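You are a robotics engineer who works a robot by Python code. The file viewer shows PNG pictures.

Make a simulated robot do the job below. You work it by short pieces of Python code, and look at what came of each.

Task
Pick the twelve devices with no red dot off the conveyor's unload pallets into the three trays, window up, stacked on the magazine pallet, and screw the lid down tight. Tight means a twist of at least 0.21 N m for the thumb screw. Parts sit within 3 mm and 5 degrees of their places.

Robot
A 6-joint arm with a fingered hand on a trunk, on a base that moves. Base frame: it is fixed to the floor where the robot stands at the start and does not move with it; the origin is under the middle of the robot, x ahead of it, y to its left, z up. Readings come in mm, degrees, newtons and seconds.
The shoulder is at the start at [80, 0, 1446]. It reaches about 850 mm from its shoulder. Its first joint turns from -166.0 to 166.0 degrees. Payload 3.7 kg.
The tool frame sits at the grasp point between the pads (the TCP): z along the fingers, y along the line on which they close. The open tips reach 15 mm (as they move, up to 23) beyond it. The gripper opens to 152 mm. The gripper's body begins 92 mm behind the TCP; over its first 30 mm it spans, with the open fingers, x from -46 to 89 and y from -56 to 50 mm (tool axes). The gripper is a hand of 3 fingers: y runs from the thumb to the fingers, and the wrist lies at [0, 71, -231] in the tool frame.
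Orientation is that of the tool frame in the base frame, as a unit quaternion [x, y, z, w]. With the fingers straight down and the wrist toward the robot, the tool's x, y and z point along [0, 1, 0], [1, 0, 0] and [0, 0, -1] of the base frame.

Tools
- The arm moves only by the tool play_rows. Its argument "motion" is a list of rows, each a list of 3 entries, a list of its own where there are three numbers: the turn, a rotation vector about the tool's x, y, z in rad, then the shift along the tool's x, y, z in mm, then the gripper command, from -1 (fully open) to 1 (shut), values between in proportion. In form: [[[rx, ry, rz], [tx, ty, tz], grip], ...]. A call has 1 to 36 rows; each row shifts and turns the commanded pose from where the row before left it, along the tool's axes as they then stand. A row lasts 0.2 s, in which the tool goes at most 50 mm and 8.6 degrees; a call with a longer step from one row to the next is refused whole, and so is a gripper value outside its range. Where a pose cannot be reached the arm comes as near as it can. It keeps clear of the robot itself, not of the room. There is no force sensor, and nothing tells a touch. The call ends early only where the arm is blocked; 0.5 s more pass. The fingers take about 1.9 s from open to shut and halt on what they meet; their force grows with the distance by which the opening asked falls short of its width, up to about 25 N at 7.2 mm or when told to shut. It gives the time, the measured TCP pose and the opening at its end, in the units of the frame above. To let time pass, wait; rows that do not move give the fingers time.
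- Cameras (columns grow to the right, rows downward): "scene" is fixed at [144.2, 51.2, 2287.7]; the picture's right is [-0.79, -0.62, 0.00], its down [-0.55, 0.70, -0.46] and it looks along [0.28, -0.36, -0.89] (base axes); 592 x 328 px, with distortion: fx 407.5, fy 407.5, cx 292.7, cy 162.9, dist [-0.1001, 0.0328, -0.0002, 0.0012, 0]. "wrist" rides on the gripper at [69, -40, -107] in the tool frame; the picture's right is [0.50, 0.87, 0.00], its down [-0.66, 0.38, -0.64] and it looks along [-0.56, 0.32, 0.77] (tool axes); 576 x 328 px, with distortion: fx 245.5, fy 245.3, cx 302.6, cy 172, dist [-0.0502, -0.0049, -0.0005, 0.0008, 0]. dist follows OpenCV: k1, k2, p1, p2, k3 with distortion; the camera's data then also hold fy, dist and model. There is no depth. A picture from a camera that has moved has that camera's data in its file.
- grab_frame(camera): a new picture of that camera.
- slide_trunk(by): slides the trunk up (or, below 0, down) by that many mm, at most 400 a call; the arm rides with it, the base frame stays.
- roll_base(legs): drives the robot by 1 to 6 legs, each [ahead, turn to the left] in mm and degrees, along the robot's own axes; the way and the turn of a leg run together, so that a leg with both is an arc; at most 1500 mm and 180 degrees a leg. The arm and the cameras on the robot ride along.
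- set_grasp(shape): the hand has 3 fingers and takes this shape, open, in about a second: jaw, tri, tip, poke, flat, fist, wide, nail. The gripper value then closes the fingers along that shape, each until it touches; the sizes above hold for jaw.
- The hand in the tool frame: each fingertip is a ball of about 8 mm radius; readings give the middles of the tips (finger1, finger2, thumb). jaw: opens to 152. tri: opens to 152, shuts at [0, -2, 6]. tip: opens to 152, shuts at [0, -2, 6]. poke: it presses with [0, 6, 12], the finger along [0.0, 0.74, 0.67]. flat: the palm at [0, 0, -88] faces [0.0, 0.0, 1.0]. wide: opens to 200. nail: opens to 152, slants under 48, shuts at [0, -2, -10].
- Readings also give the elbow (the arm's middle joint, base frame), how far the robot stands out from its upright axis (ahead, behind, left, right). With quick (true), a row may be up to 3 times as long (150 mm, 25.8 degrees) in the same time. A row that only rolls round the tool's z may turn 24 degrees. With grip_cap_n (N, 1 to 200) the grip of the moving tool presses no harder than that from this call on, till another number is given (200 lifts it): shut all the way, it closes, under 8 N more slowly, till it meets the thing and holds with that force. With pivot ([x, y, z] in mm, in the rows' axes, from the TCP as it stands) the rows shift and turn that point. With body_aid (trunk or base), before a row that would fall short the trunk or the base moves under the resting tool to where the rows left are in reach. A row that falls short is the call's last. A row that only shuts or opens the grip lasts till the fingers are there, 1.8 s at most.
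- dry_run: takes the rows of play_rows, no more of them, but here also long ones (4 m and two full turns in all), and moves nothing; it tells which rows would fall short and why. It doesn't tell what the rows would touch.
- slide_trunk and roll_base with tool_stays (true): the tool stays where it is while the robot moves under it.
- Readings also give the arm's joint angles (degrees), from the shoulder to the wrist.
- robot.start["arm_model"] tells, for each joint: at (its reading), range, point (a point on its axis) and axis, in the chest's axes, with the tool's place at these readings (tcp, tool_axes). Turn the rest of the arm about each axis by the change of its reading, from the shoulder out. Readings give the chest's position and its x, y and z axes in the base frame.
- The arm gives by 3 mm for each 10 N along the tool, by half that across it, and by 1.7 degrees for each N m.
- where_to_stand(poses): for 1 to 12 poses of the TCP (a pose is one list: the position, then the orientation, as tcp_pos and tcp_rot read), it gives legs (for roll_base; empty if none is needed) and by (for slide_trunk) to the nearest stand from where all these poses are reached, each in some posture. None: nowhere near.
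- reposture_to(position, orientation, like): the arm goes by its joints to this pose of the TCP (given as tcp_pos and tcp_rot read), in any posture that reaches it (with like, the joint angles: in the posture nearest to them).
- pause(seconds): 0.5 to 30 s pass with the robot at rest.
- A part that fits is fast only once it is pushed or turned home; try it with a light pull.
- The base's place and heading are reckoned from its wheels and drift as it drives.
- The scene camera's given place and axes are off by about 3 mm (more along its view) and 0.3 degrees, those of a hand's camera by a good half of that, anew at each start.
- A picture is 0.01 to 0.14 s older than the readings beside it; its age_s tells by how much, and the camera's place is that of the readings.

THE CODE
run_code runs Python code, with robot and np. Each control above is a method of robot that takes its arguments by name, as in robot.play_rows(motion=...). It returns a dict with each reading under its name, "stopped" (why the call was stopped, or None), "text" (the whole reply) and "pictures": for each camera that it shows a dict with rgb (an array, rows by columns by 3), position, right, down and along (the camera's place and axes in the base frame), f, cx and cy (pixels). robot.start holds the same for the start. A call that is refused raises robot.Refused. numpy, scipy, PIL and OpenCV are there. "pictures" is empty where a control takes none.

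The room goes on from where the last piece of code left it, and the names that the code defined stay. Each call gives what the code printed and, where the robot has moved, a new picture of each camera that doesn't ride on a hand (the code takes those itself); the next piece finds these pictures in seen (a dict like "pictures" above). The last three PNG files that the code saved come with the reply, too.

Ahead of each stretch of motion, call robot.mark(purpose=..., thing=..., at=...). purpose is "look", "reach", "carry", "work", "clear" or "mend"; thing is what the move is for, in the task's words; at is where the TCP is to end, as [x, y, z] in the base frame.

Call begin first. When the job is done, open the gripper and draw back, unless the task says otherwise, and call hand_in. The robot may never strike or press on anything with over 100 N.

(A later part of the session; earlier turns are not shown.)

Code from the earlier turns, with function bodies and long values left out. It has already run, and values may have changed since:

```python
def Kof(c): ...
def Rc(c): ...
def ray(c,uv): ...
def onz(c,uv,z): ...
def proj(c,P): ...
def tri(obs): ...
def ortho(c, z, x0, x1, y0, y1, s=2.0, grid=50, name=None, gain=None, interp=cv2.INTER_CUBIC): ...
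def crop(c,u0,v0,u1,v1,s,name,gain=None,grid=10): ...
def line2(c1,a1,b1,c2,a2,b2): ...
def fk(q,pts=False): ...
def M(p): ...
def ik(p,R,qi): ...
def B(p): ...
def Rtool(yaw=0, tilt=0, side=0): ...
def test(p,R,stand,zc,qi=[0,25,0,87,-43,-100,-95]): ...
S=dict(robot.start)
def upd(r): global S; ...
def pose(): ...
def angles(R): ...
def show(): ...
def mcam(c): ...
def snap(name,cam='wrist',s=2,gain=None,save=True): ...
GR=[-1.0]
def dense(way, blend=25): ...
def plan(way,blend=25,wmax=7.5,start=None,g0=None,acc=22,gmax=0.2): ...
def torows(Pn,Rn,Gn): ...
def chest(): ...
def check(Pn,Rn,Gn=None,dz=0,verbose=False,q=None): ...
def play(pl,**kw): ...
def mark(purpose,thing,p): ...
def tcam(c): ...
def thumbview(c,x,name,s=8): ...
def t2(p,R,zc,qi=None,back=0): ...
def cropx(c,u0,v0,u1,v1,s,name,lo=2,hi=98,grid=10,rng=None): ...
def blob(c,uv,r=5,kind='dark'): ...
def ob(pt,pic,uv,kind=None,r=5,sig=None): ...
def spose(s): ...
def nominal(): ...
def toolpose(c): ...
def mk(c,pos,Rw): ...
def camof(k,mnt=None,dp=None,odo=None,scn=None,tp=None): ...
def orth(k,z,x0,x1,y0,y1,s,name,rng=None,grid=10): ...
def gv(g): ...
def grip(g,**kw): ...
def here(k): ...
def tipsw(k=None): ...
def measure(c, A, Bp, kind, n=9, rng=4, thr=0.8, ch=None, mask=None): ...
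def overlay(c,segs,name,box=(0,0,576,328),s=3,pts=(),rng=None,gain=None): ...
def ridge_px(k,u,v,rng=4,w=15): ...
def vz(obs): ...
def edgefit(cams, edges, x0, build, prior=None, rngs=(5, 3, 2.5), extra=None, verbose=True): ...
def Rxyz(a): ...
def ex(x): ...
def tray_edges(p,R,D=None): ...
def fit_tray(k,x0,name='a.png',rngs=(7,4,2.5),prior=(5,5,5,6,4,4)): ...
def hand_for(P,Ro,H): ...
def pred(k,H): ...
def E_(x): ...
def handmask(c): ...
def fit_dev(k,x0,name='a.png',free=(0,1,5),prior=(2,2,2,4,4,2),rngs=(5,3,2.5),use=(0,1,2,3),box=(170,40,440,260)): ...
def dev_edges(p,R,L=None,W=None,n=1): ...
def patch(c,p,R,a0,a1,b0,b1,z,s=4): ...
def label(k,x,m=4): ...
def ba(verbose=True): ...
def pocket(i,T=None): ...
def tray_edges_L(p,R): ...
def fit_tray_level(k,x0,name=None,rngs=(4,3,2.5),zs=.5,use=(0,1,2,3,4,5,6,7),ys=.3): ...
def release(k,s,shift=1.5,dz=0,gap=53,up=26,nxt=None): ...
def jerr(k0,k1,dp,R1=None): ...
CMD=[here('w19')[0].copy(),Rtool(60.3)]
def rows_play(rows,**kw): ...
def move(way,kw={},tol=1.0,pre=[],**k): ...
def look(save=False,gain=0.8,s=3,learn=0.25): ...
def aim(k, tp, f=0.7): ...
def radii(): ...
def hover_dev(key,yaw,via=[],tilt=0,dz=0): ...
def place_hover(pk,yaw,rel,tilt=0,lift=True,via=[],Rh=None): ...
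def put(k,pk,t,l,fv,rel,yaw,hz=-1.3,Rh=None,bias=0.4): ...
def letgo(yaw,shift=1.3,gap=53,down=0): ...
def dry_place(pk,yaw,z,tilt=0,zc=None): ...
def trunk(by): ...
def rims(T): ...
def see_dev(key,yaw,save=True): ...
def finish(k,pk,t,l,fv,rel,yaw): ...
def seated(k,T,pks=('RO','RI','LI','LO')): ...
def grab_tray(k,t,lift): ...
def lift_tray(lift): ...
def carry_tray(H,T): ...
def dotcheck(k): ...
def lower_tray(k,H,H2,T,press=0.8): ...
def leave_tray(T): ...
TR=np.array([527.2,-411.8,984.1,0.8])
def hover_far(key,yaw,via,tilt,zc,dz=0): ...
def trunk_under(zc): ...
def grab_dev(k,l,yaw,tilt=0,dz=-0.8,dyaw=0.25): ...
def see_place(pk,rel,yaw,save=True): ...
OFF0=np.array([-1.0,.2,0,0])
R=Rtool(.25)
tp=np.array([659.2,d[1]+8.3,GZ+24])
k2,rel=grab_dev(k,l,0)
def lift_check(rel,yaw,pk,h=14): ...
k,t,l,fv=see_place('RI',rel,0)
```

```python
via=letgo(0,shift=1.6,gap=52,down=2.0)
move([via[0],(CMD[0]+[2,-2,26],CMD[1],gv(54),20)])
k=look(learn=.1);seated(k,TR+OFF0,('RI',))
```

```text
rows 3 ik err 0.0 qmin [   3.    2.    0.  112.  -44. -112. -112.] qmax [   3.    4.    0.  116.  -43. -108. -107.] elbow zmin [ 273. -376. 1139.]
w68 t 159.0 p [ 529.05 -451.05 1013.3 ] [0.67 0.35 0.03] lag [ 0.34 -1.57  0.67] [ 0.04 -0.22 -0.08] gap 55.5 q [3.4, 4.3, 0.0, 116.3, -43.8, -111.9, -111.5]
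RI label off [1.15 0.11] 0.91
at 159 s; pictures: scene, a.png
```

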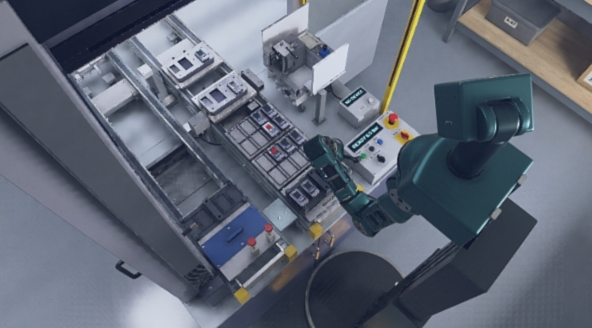

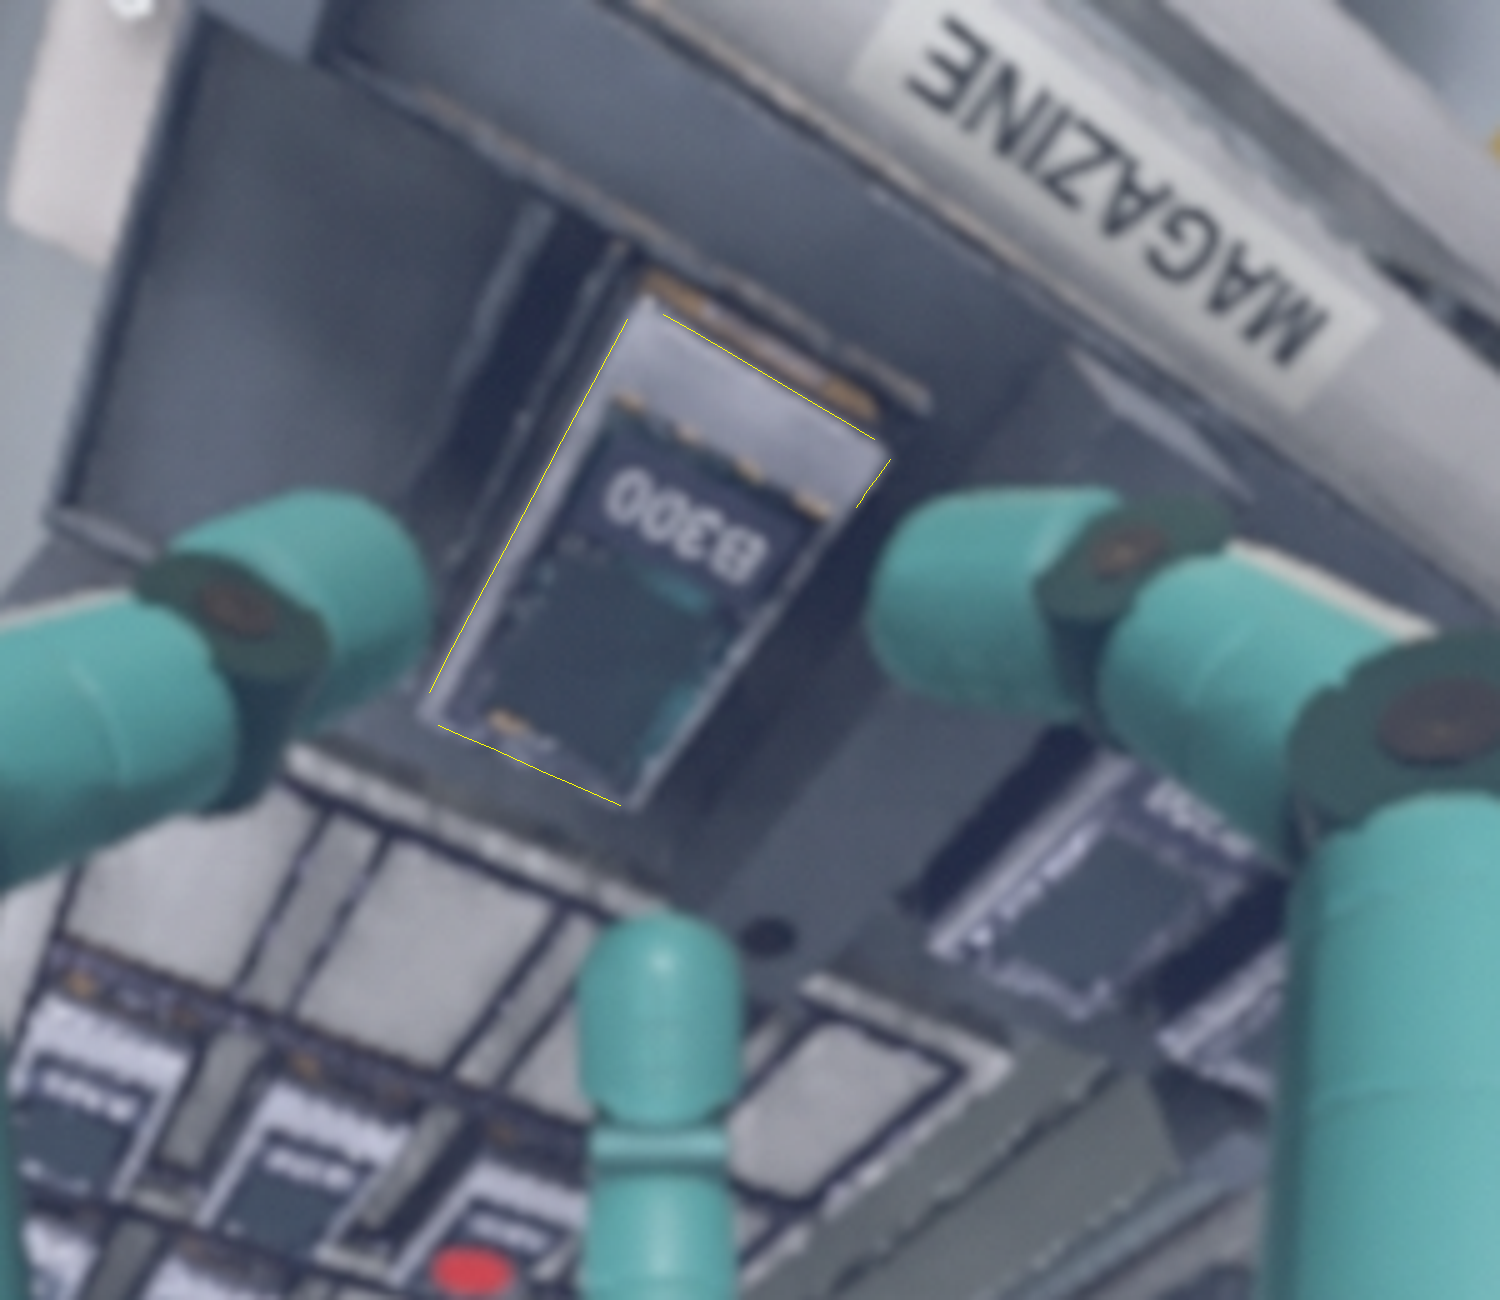

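```python
hover_dev((2,4),0,[((600,-462,1010),Rtool(.4),gv(56),42,30)])
k,l,sc=see_dev((2,4),0)
k2,rel=grab_dev(k,l,0)
```

```text
rows 8 ik err 0.0 qmin [   3.    4.    0.   48.  -44. -112. -112.] qmax [  7.  41.   0. 116. -40. -86. -92.] elbow zmin [ 284. -376. 1141.]
w69 t 161.0 p [ 730.91 -482.76  967.23] [ 0.24 -0.05  0.08] lag [-0.39  0.64  0.23] [ 0.08  0.05 -0.01] gap 55.6 q [6.9, 40.9, 0.0, 46.5, -39.9, -85.5, -91.8]
edges [(0, 0, 12, 0.0), (0, 1, 12, 0.0)]
w69 dev [ 731.53 -491.26  940.7     0.      0.     -0.18] +- [0.06 0.09 0.27] rel TCP [  0.61  -8.5  -26.53]
label [ 732.77 -491.16  940.7 ] 0.93 shift [1.47 0.54] radii [35.6 35.9 35.5]
rows 4 ik err 0.0 qmin [  7.  41.   0.  37. -41. -86. -92.] qmax [  7.  43.   0.  47. -40. -79. -87.] elbow zmin [ 471. -394. 1242.]
w70 t 162.0 p [ 734.06 -482.56  943.93] [0.17 0.03 0.08] lag [1.71 0.47 1.84] [ 0.08 -0.03 -0.08] gap 55.4 q [6.8, 43.9, 0.0, 35.3, -40.6, -79.1, -86.3]
further down [ 0.    0.   -1.73]
w71 t 162.7 p [ 734.51 -482.77  942.85] [0.21 0.25 0.22] lag [2.17 0.26 2.5 ] [ 0.22 -0.25 -0.04] gap 56.3 q [6.8, 43.8, 0.0, 35.4, -40.6, -78.8, -86.1]
w72 t 163.6 p [ 734.07 -481.49  941.96] [0.08 0.33 0.25] lag [1.72 1.54 1.61] [ 0.25 -0.33 -0.17] gap 48.5 q [6.8, 43.8, 0.0, 35.3, -40.5, -78.8, -85.9]
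radii [31.9 31.5 34.5] tips [[706.3, -465.8, 934.4], [761.2, -465.3, 936.6], [733.5, -516.0, 936.1]]
label [ 731.8  -490.98  940.7 ] 0.9373050332069397 rel [-2.26 -9.48 -1.26]
at 164 s; pictures: scene, pick.png
```

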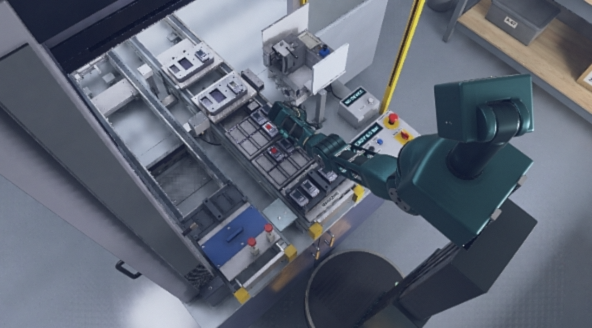

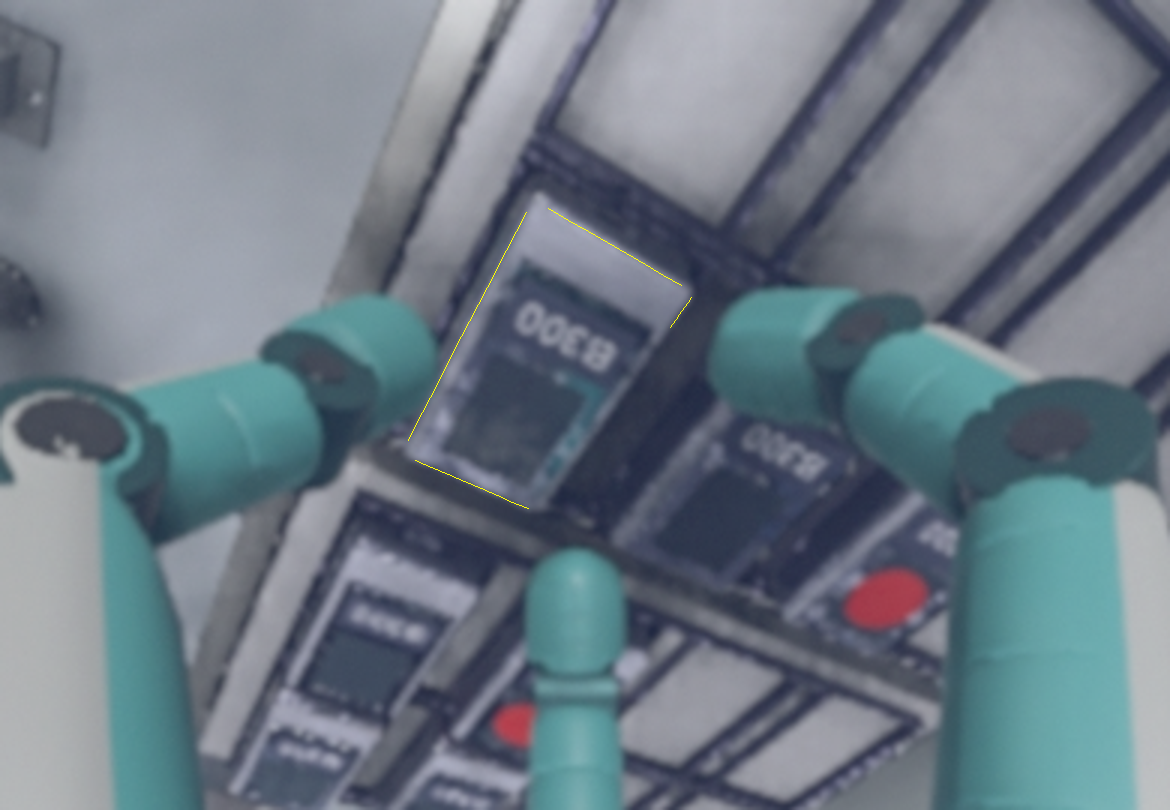

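```python
k=lift_check(rel,0,'RO')
place_hover('RO',0,rel,lift=False,via=[(CMD[0]+[-3,0,26],CMD[1],GR[0],30,14)])
k,t,l,fv=see_place('RO',rel,0)
```

```text
rows 2 ik err 0.0 qmin [  7.  42.   0.  35. -41. -82. -89.] qmax [  7.  43.   0.  42. -40. -79. -86.] elbow zmin [ 477. -394. 1249.]
w73 t 164.6 p [ 733.02 -482.83  953.47] [ 0.16 -0.16  0.1 ] lag [ 0.41 -0.03 -1.13] [ 0.07  0.21 -0.06] gap 46.9 q [6.9, 42.2, 0.0, 41.0, -40.2, -82.3, -89.1]
held [ -2.92 -10.59  -1.26] 0.92 [27.7 28.8 33.1]
rows 9 ik err 0.0 qmin [   7.    5.    0.   42.  -42. -108. -118.] qmax [ 12.  42.   0. 115. -40. -82. -89.] elbow zmin [ 286. -387. 1142.]
w74 t 166.7 p [ 534.59 -497.12 1004.49] [0.74 0.03 0.13] lag [3.8  0.27 1.13] [ 0.13 -0.03 -0.06] gap 46.9 q [12.0, 5.3, 0.0, 112.9, -41.0, -105.5, -115.8]
label [ 531.79 -507.93 1003.23] 0.89 rel [ -2.79 -10.81  -1.26] finger v -9.4 radii [27.7 28.8 33.1] off pocket [ 4.26 -1.34 19.13]
at 167 s; pictures: scene, place.png
```

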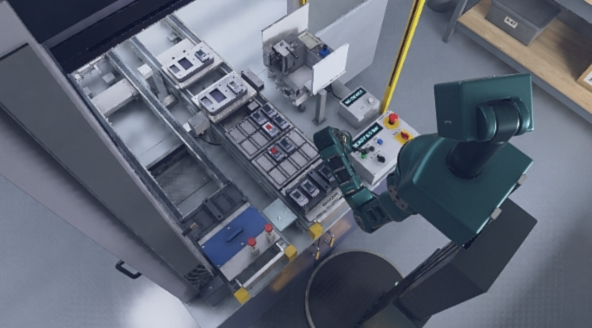

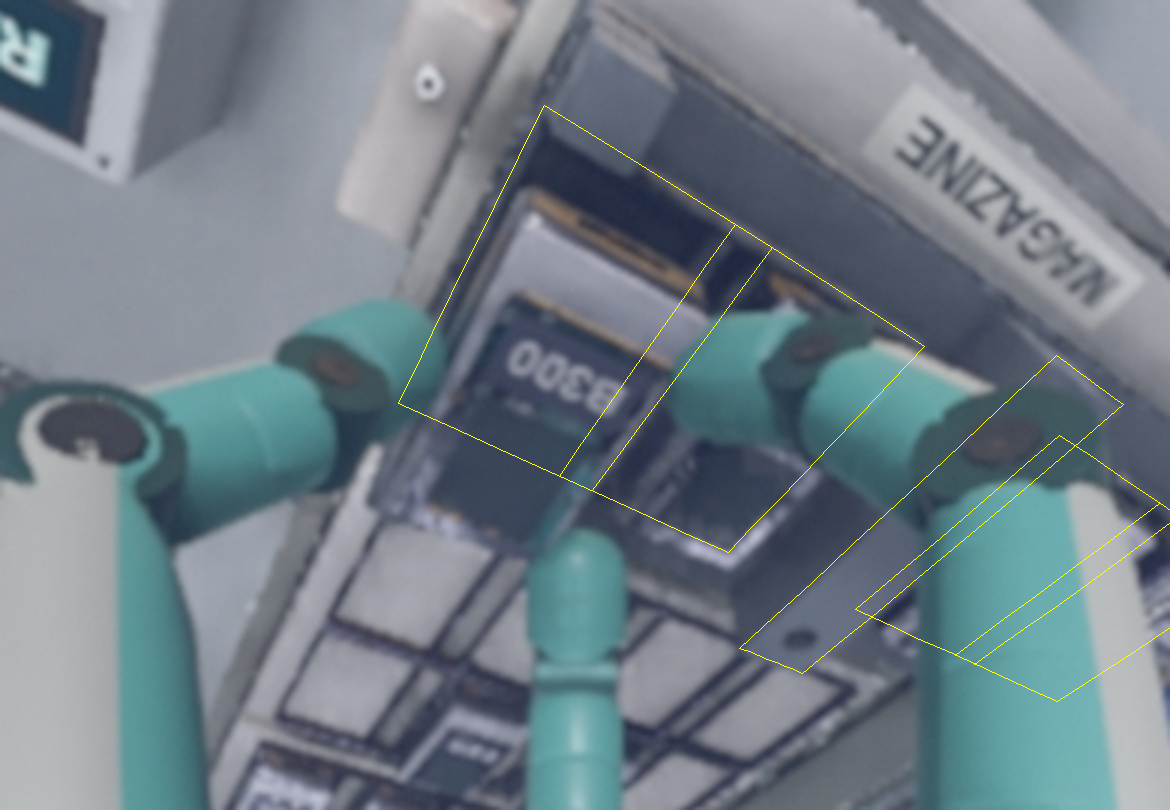

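```python
def put2(k,pk,t,l,fv,rel,yaw,hz,bias=0.4,f=.7):
    s=1 if yaw>30 else -1;p=here(k)[0]
    dv=np.array([l[0],(l[1]+fv)/2]);tp=p.copy();tp[:2]+=pocket(pk,t)[:2]+[0,s*bias]-dv;tp[2]=TR[2]+hz-rel[2]
    tp=aim(k,tp,f);dzz=CMD[0][2]-tp[2]
    move([(tp+[0,0,dzz*.45],CMD[1],GR[0],8,0),(tp,CMD[1],GR[0],5)])
put2(k,'RO',t,l,fv,rel,0,hz=5,bias=.5,f=.5)
k,t,l,fv=see_place('RO',rel,0)
```

```text
rows 3 ik err 0.0 qmin [  12.    4.    0.  112.  -41. -105. -116.] qmax [  12.    5.    0.  113.  -40. -103. -114.] elbow zmin [ 279. -386. 1141.]
w75 t 167.7 p [ 528.77 -496.48  989.44] [ 0.69 -0.02  0.07] lag [-0.13  0.61 -0.5 ] [ 0.03  0.03 -0.1 ] gap 46.9 q [12.1, 3.7, 0.0, 111.5, -40.5, -103.2, -113.9]
label [ 525.97 -507.23  988.17] 0.89 rel [ -2.79 -10.74  -1.26] finger v -9.4 radii [27.7 28.8 33.1] off pocket [-1.55 -0.64  4.07]
at 168 s; pictures: scene, place.png
```

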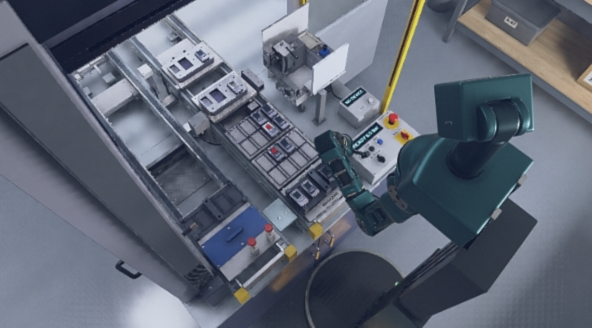

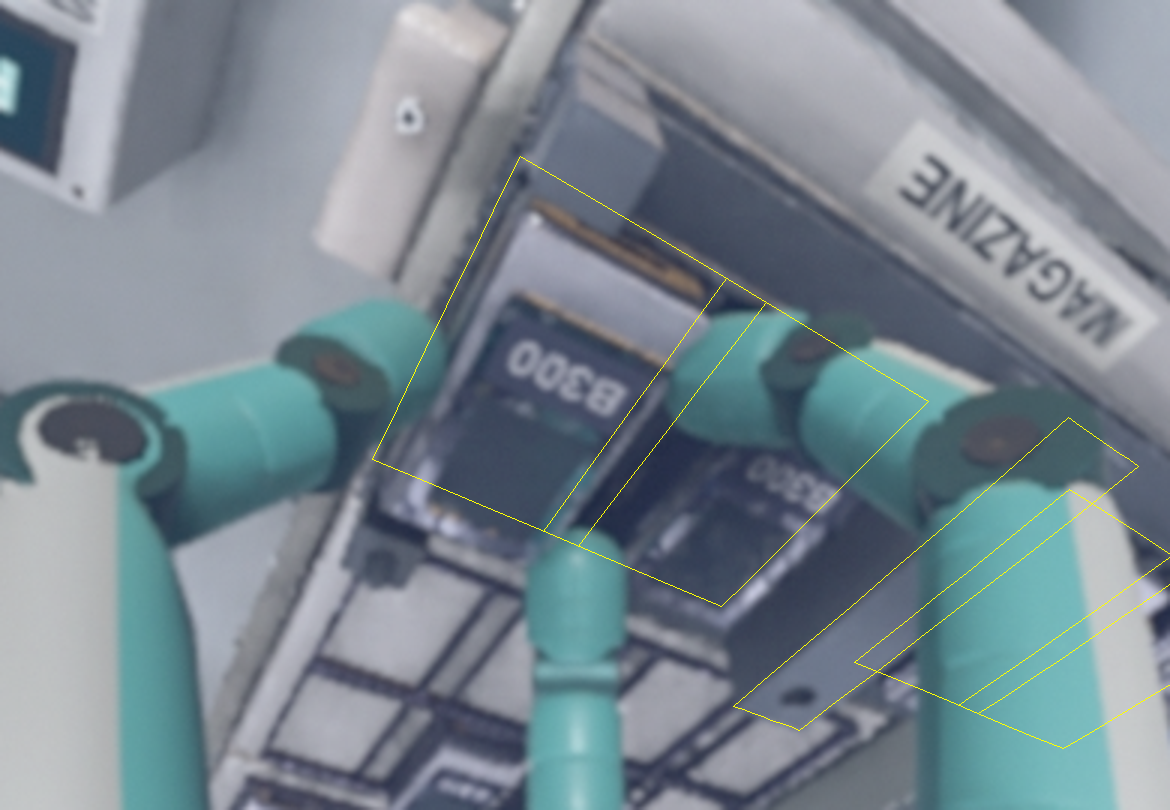

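```python
put2(k,'RO',t+[.8,0,0,0],l,fv,rel,0,hz=-2.8,bias=.4)
k,t,l,fv=see_place('RO',rel,0)
```

```text
rows 2 ik err 0.0 qmin [  12.    4.    0.  110.  -40. -103. -114.] qmax [  12.    4.    0.  112.  -40. -102. -113.] elbow zmin [ 279. -386. 1141.]
w76 t 168.5 p [ 530.34 -495.9   983.25] [0.66 0.03 0.01] lag [-0.85  1.35  0.42] [-0.03 -0.03 -0.11] gap 46.7 q [12.1, 3.7, 0.0, 110.1, -40.2, -102.0, -112.8]
label [ 527.74 -506.46  981.99] 0.89 rel [ -2.61 -10.56  -1.26] finger v -9.8 radii [27.7 27.5 33.1] off pocket [ 0.21  0.13 -2.11]
at 168 s; pictures: scene, place.png
```

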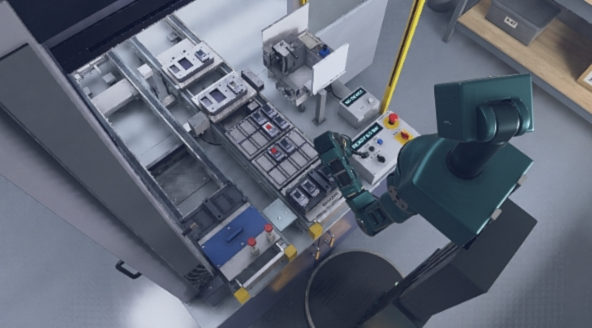

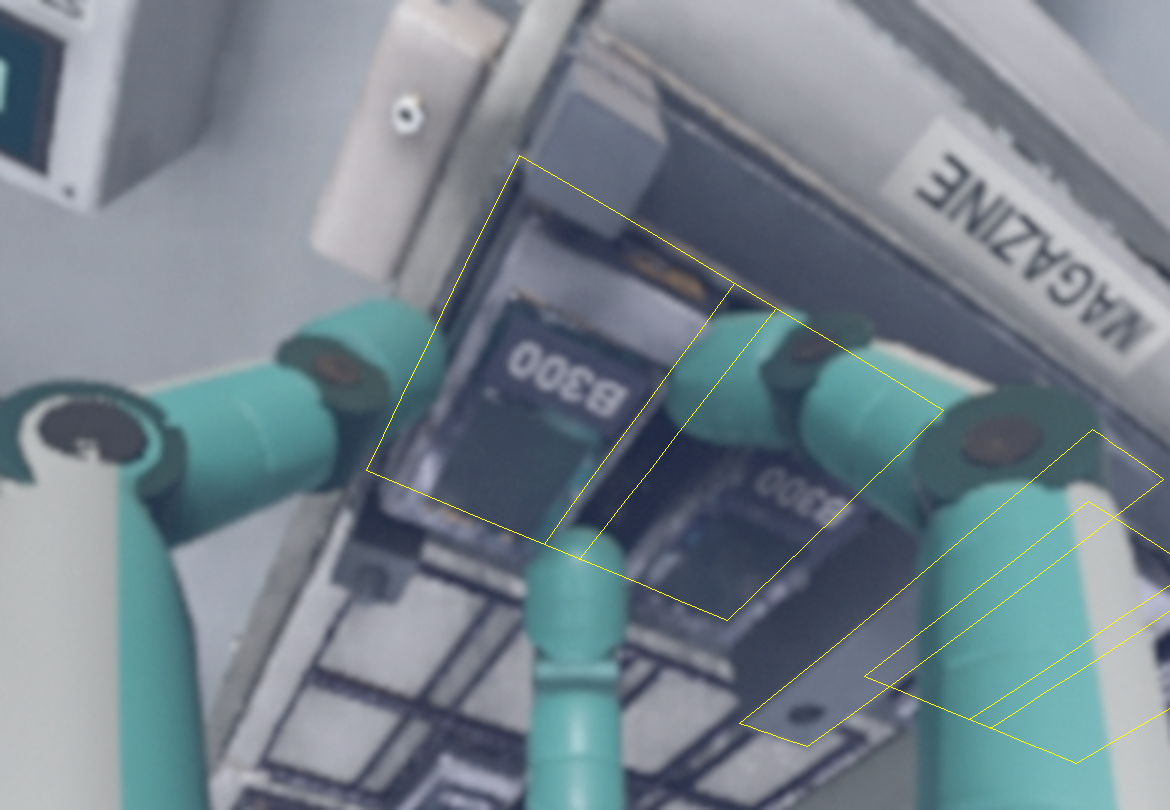

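```python
via=letgo(0,down=1.2)
mark('reach','third tray',(706,-73,948))
move(via+[((545,-465,1040),Rtool(60),gv(56),30)],acc=18)
k=look(save=True,gain=.7);seated(k,TR)
t=fit_tray_level(k,TR,None,zs=1.5)
qi=list(S['joint angles'])
for zc in (1360,1385,1410): print(zc,t2((706,-73,947),Rtool(60),zc,qi),t2((527,-421,1047),Rtool(61,0,3),zc,qi),t2((690,-340,1047),Rtool(61,0,3),zc,qi))
```

```text
rows 12 ik err 0.0 qmin [  12.    0.    0.  109.  -41. -105. -166.] qmax [  14.    5.    0.  127.  -12.  -89. -113.] elbow zmin [ 260. -384. 1138.]
w77 t 172.7 p [ 544.02 -466.52 1039.83] [60.34  0.   -0.29] lag [-0.98 -1.52 -0.17] [-0.29 -0.    0.34] gap 52.7 q [14.3, 0.3, 0.0, 127.3, -11.7, -89.0, -165.9]
RO label off [-1.39 -0.86] 0.93
RI label off [-1.23  0.95] 0.88
LI label off [-0.17  0.84] 0.82
LO label off [-0.77  3.4 ] 0.77
w77 tray [ 526.95 -413.87  986.34    0.95] +- [0.11 0.17 0.25 0.09]
1360 [ -36   48   54  -37  -86 -114] e0 elb [ 440 -203 1158] [   8   10  147  -15 -115 -167] e22 elb [ 318 -384 1030] [  -5   34  108  -21 -107 -155] e0 elb [ 440 -345 1096]
1385 [ -36   48   49  -37  -82 -111] e0 elb [ 439 -203 1182] [   8   10  144  -14 -115 -166] e6 elb [ 315 -385 1054] [  -5   31  106  -21 -103 -153] e0 elb [ 427 -347 1110]
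1410 [ -36   48   42  -38  -77 -107] e0 elb [ 440 -202 1210] [   8    7  141  -13 -111 -164] e0 elb [ 298 -383 1075] [  -5   28  104  -21  -99 -151] e0 elb [ 415 -349 1127]
at 173 s; pictures: scene, w77.png, a.png
```

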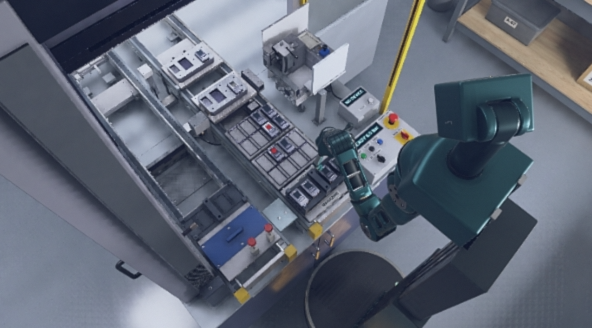

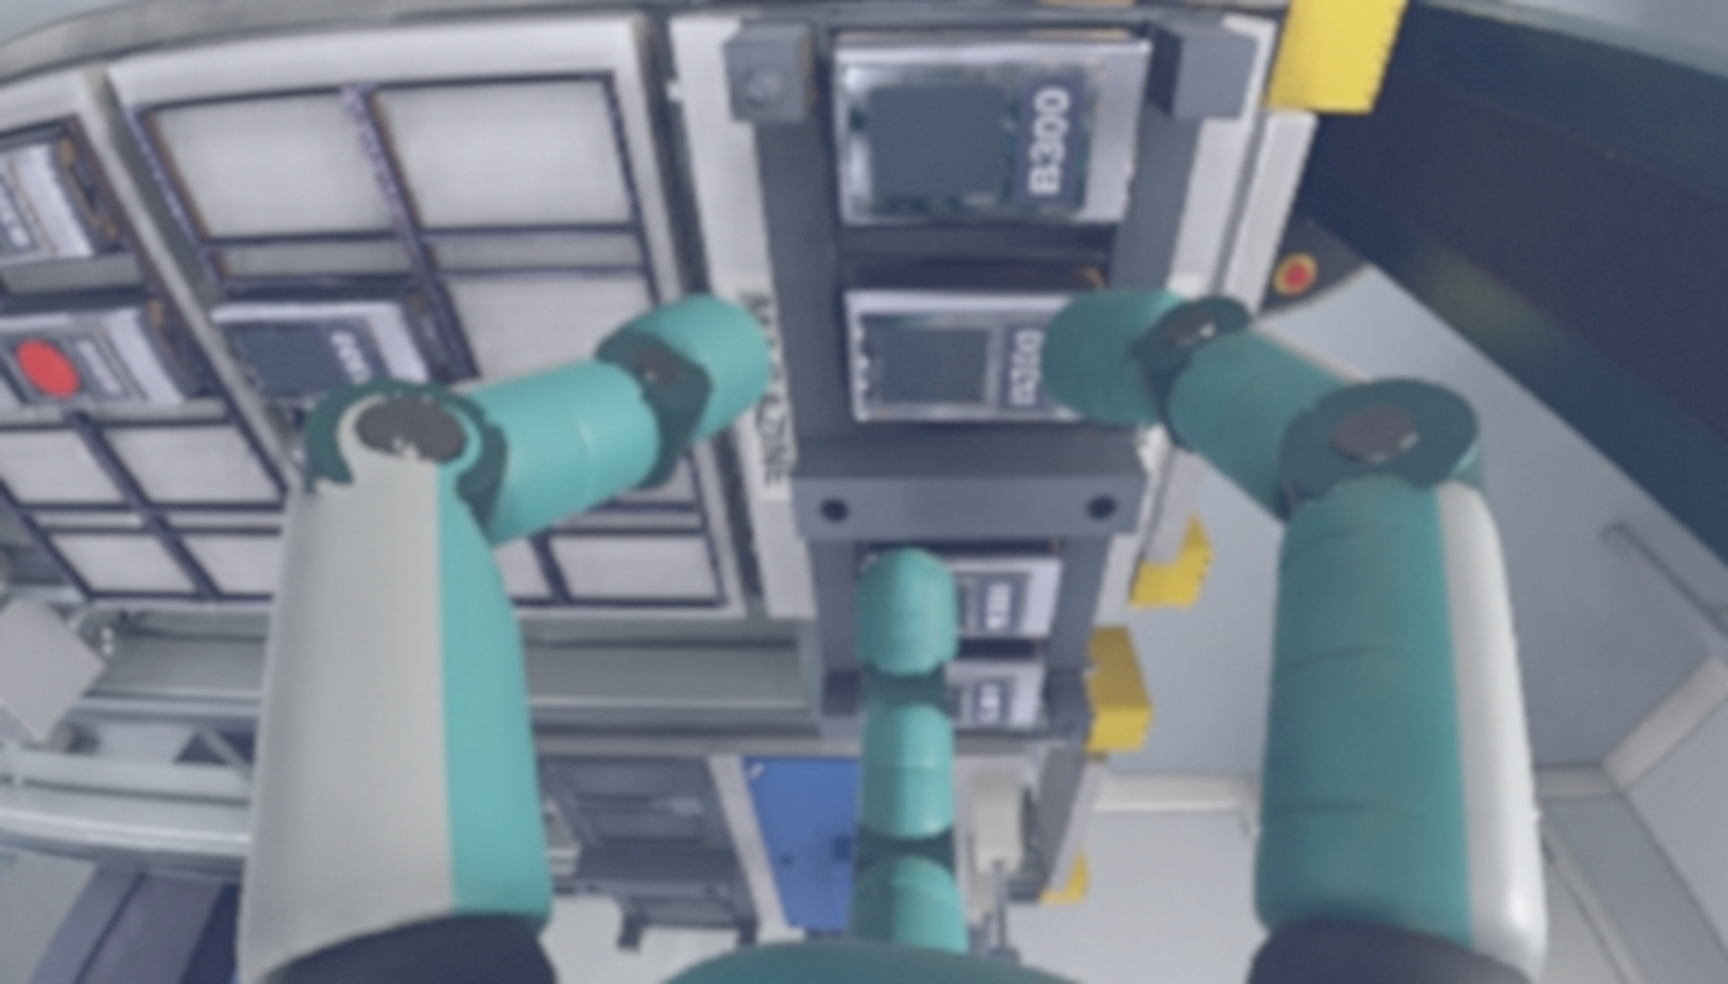

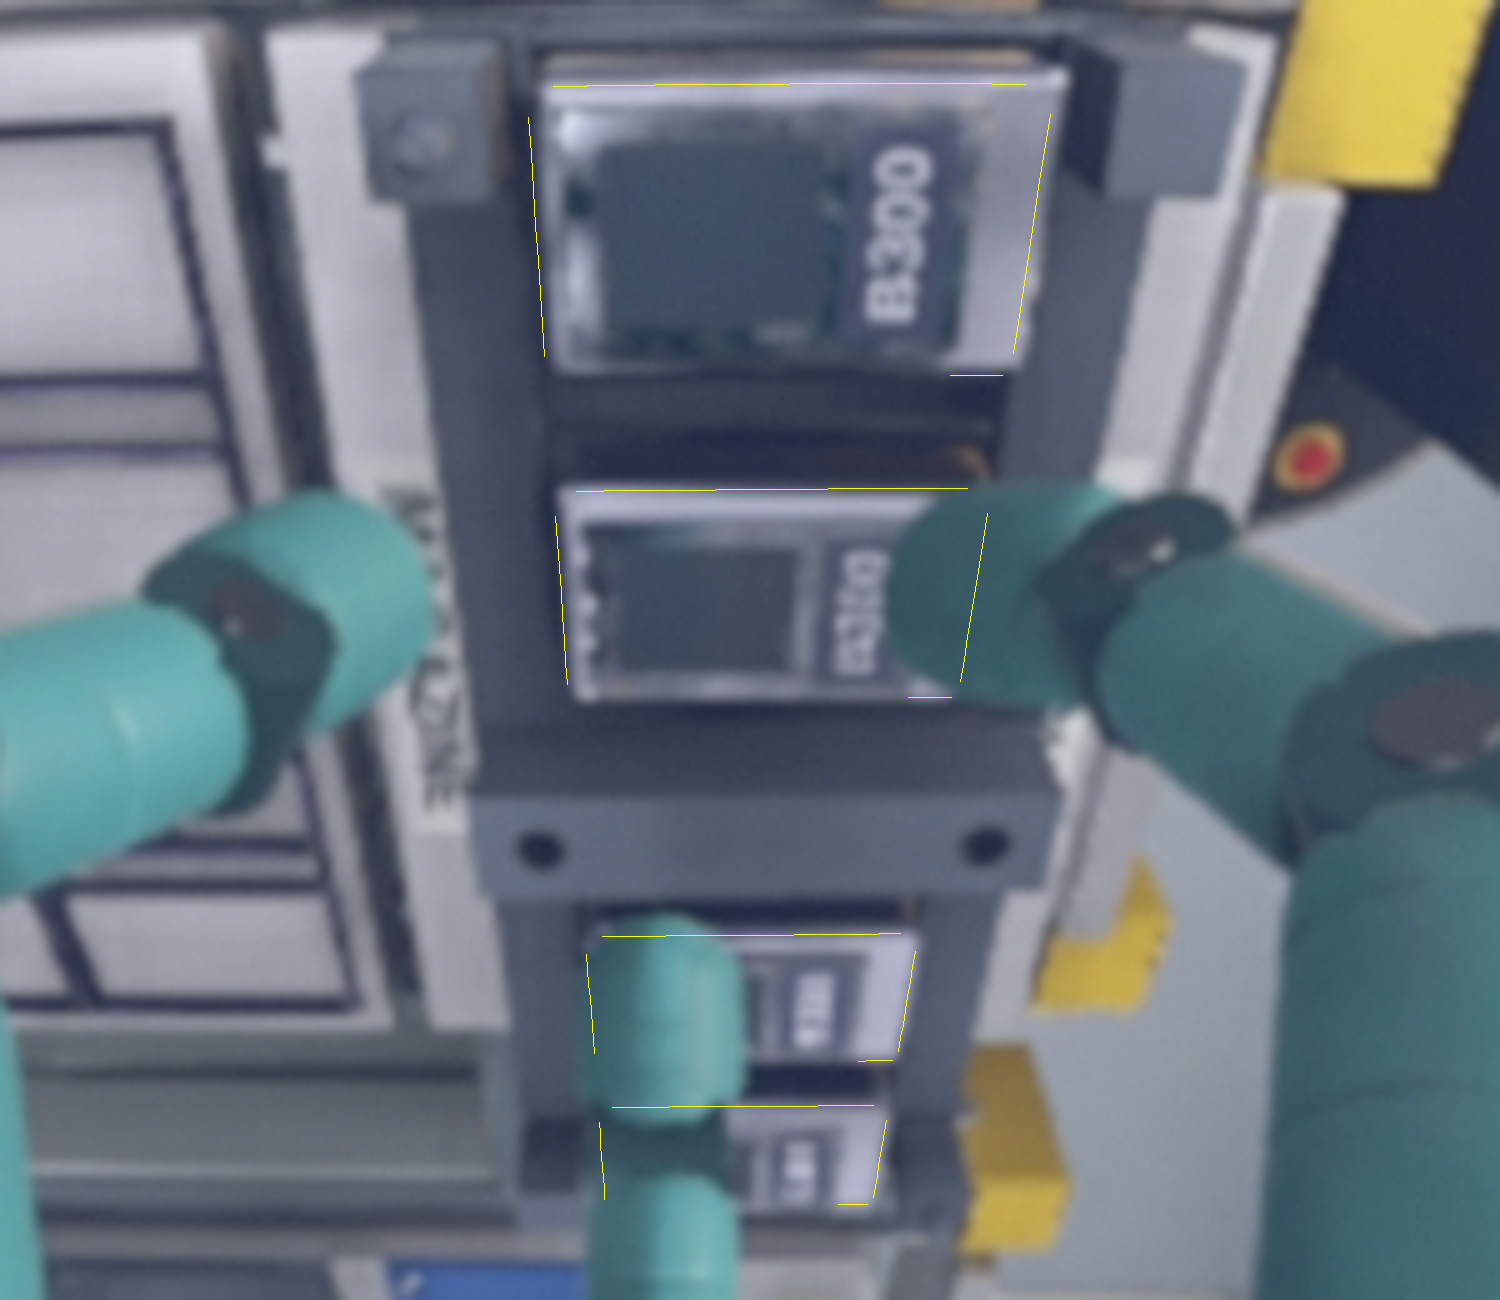

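```python
TR2=np.array([527.0,-411.8,984.0,0.85])
by=1405-S['chest position'][2]
move([((640,-330,1045),Rtool(60),gv(52),46,80),((706,-73,972-by),Rtool(60),gv(50),46)],acc=18)
trunk(by)
k=look(save=True,gain=.7)
t=fit_tray_level(k,np.array([706,-66,947.5,0.2]),'a.png',rngs=(7,4,3,2.5),zs=1.0,ys=1.5)
```

```text
rows 12 ik err 0.0 qmin [ -36.    0.    0.   50.  -37.  -92. -166.] qmax [  14.   48.    0.  127.  -12.  -83. -111.] elbow zmin [ 260. -384. 1138.]
chest z 1404.4 tcp [704.32 -73.54 971.2 ]
w78 t 176.8 p [704.69 -73.97 970.88] [60.28 -0.04 -0.22] lag [-1.31 -0.97 -0.82] [-0.22  0.04  0.28] gap 49.3 q [-36.1, 47.7, 0.0, 50.2, -37.2, -82.8, -111.7]
w78 tray [705.88 -68.   947.19   0.05] +- [0.05 0.06 0.11 0.05]
at 177 s; pictures: scene, w78.png, a.png
```

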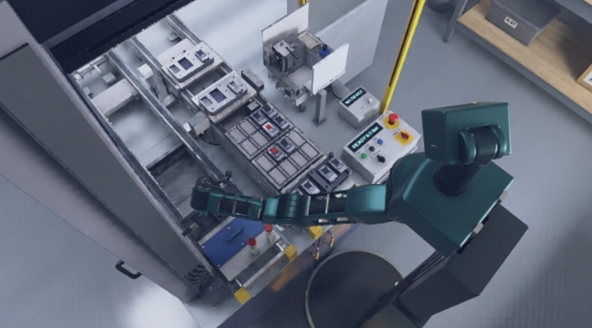

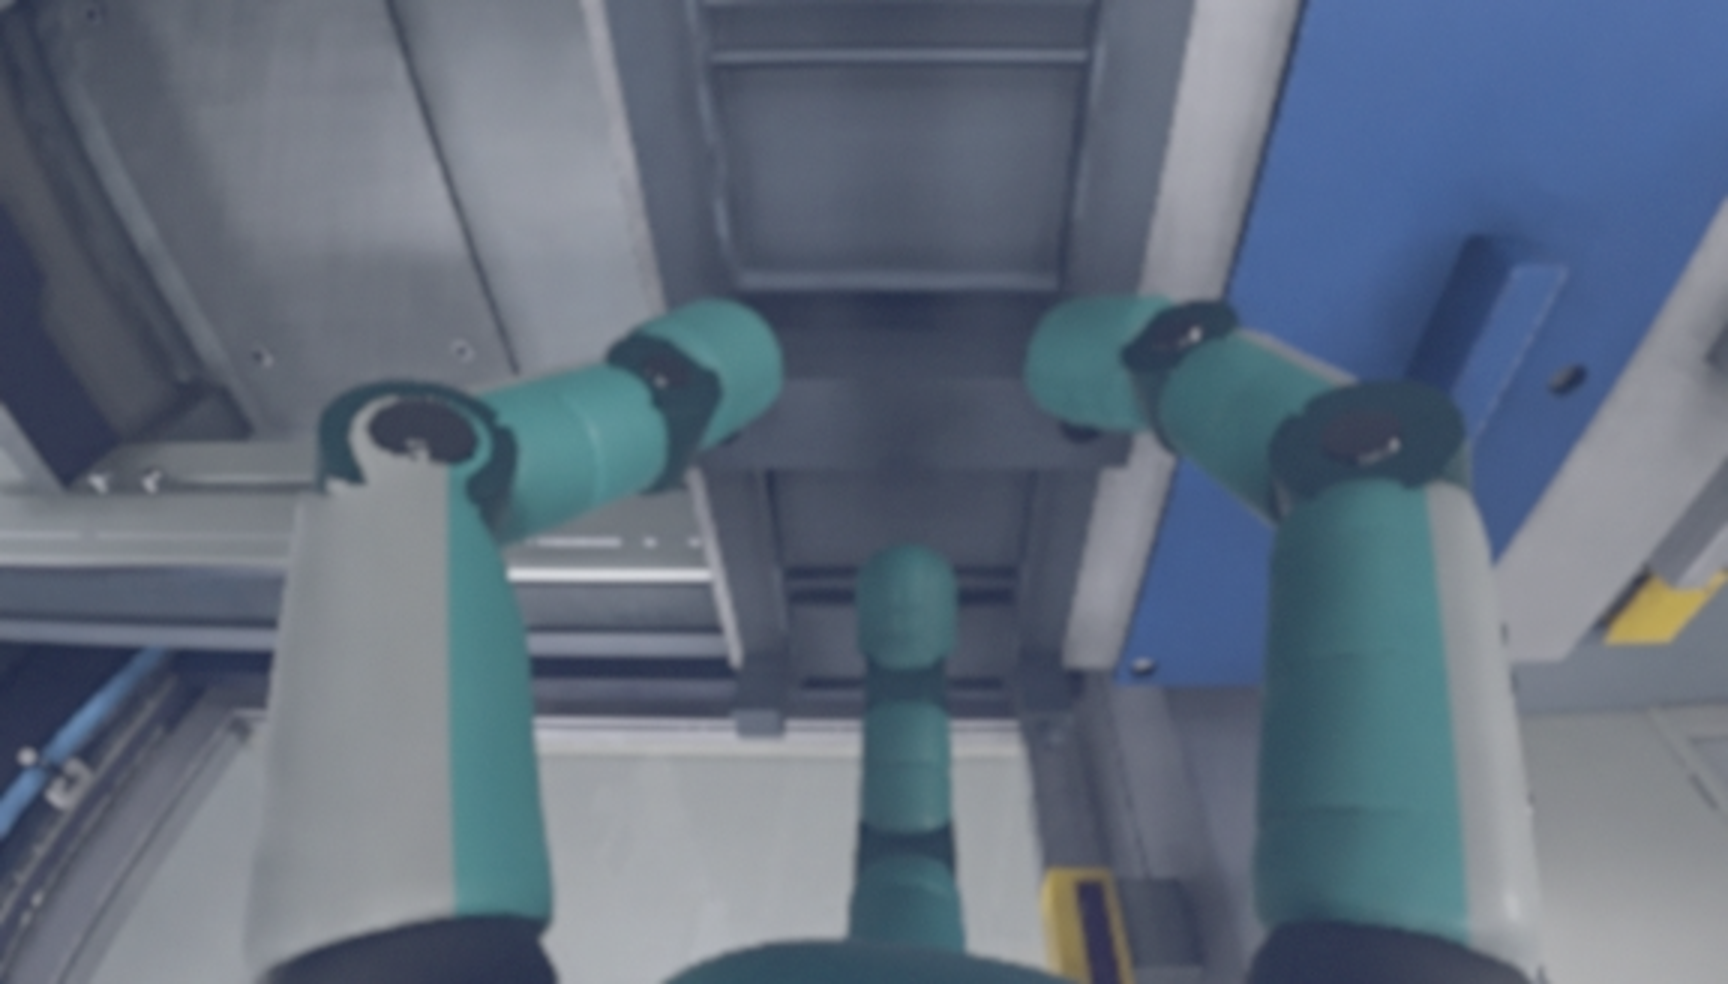

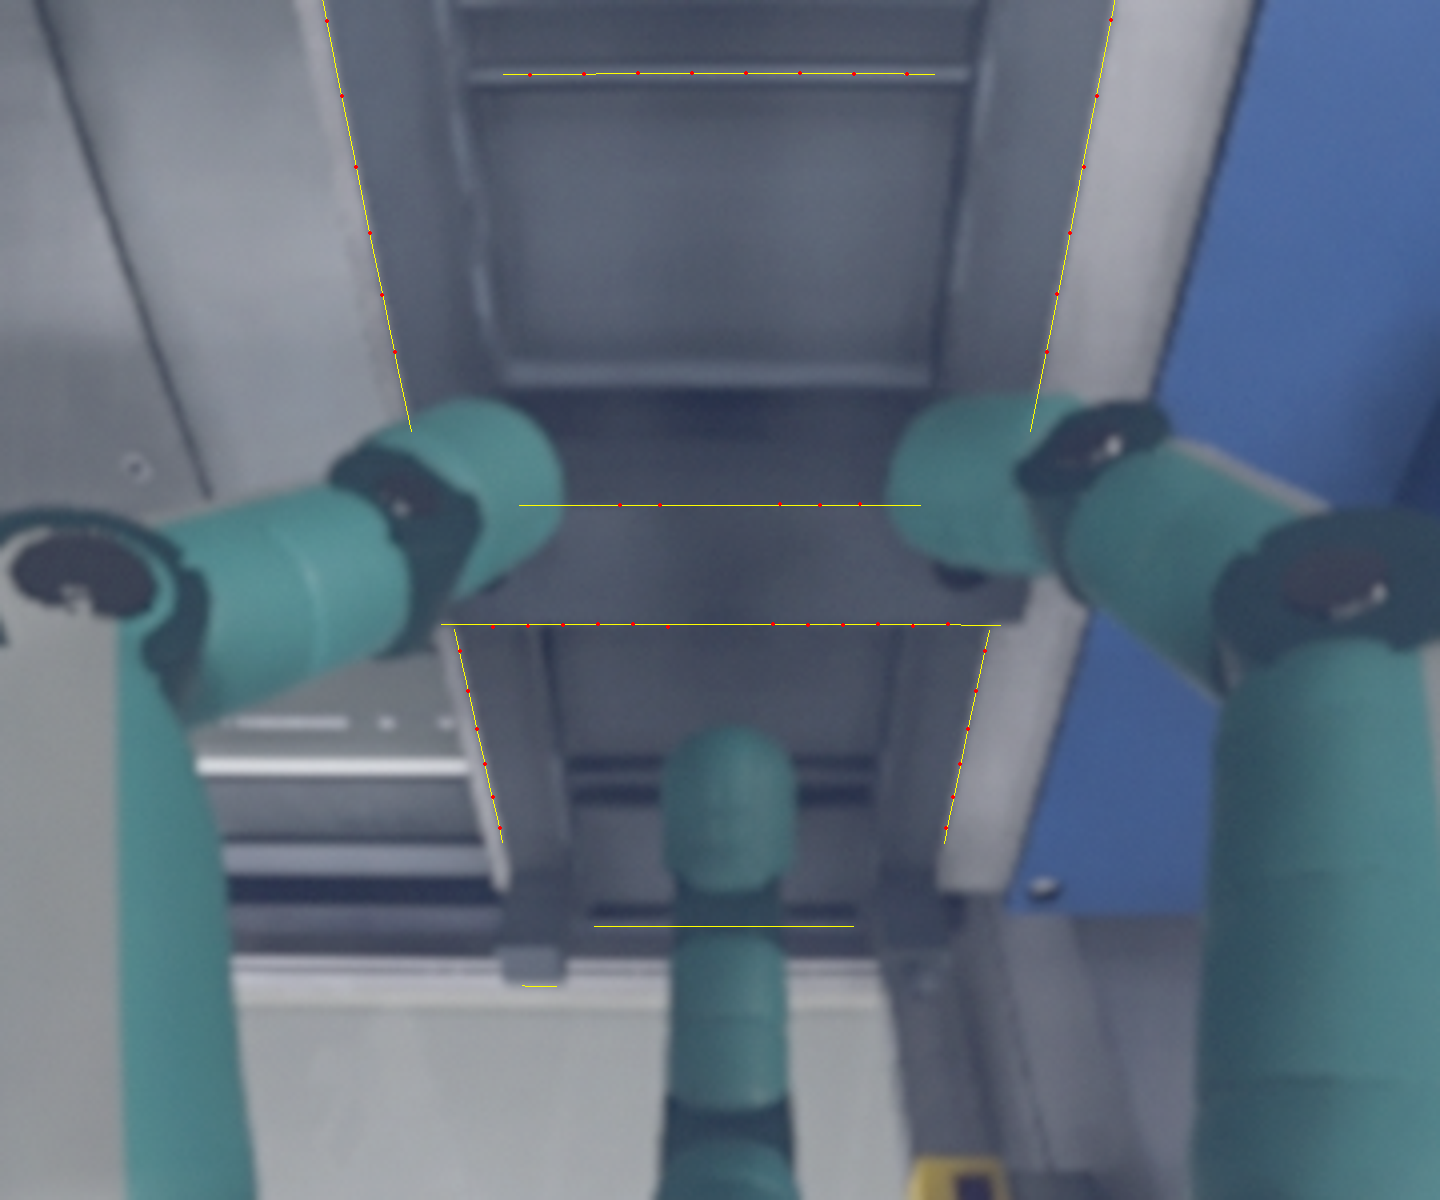

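```python
T3=t.copy();want=np.array([t[0],t[1]-6.8,t[2]+.2]);tp=aim(k,want)
move([(tp+[0,0,12],Rtool(60+t[3]),GR[0],12,0),(tp,Rtool(60+t[3]),GR[0],6)])
k=look(learn=.1);print(want,tipsw(k).round(1));t=fit_tray_level(k,T3,None,zs=1.0,ys=1.0)
```

```text
rows 4 ik err 0.0 qmin [ -36.   48.    0.   44.  -38.  -83. -111.] qmax [ -36.   48.    0.   50.  -37.  -78. -108.] elbow zmin [ 439. -203. 1202.]
w79 t 178.0 p [706.42 -74.43 947.35] [60.31 -0.02 -0.26] lag [-0.15 -0.14 -0.47] [-0.26  0.02  0.26] gap 49.3 q [-35.9, 48.3, 0.0, 43.9, -37.8, -78.2, -108.4]
[705.88 -74.8  947.39] [[677.7 -91.8 940. ]
 [706.1 -40.3 940.9]
 [735.6 -91.5 941.2]]
w79 tray [706.06 -66.91 946.92   0.02] +- [0.05 0.07 0.09 0.05]
at 178 s; pictures: scene
```

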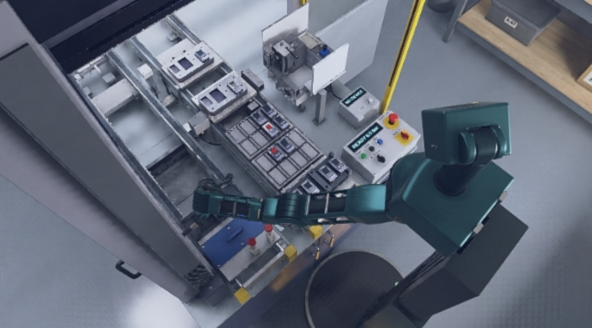

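```python
rows_play([[[0,0,0],[0,0,0],gv(26)]],grip_cap_n=11);print(S['finger_gap'],radii(),tipsw().round(1))
assert 29<S['finger_gap']<37
k,x,H=lift_tray(45)
```

```text
32.1 [19.3 24.3 19.1] [[690.9 -84.7 943.2]
 [706.9 -50.5 941.8]
 [724.3 -84.  942.9]]
rows 4 ik err 0.0 qmin [ -36.   48.    0.   44.  -38.  -86. -114.] qmax [ -36.   48.    0.   54.  -37.  -78. -108.] elbow zmin [ 439. -204. 1202.]
w80 t 180.5 p [706.21 -73.52 992.73] [59.84 -0.22  0.07] lag [-0.34  0.78 -0.05] [ 0.09  0.22 -0.24] gap 30.6 q [-35.9, 48.2, 0.0, 53.9, -36.6, -86.3, -114.0]
[18.5 24.3 18.5] [[16.0, 9.3, 3.4], [-20.8, 12.6, 5.4], [0.4, -18.5, 3.9]]
edges [(0, 0, 7, -0.1), (0, 1, 6, 0.2), (0, 2, 5, -0.1), (0, 3, 6, -0.1), (0, 4, 2, -0.4), (0, 5, 8, -0.2), (0, 6, 8, 0.8), (0, 7, 7, -0.4), (0, 8, 4, 0.1), (0, 9, 3, 0.0)]
w80 tray [705.94 -64.36 992.54  -2.8    0.2   -0.44] +- [0.14 0.06 0.09 0.07 0.21 0.07] 
   rel TCP [-0.27  9.16 -0.18]
at 180 s; pictures: scene, a.png
```

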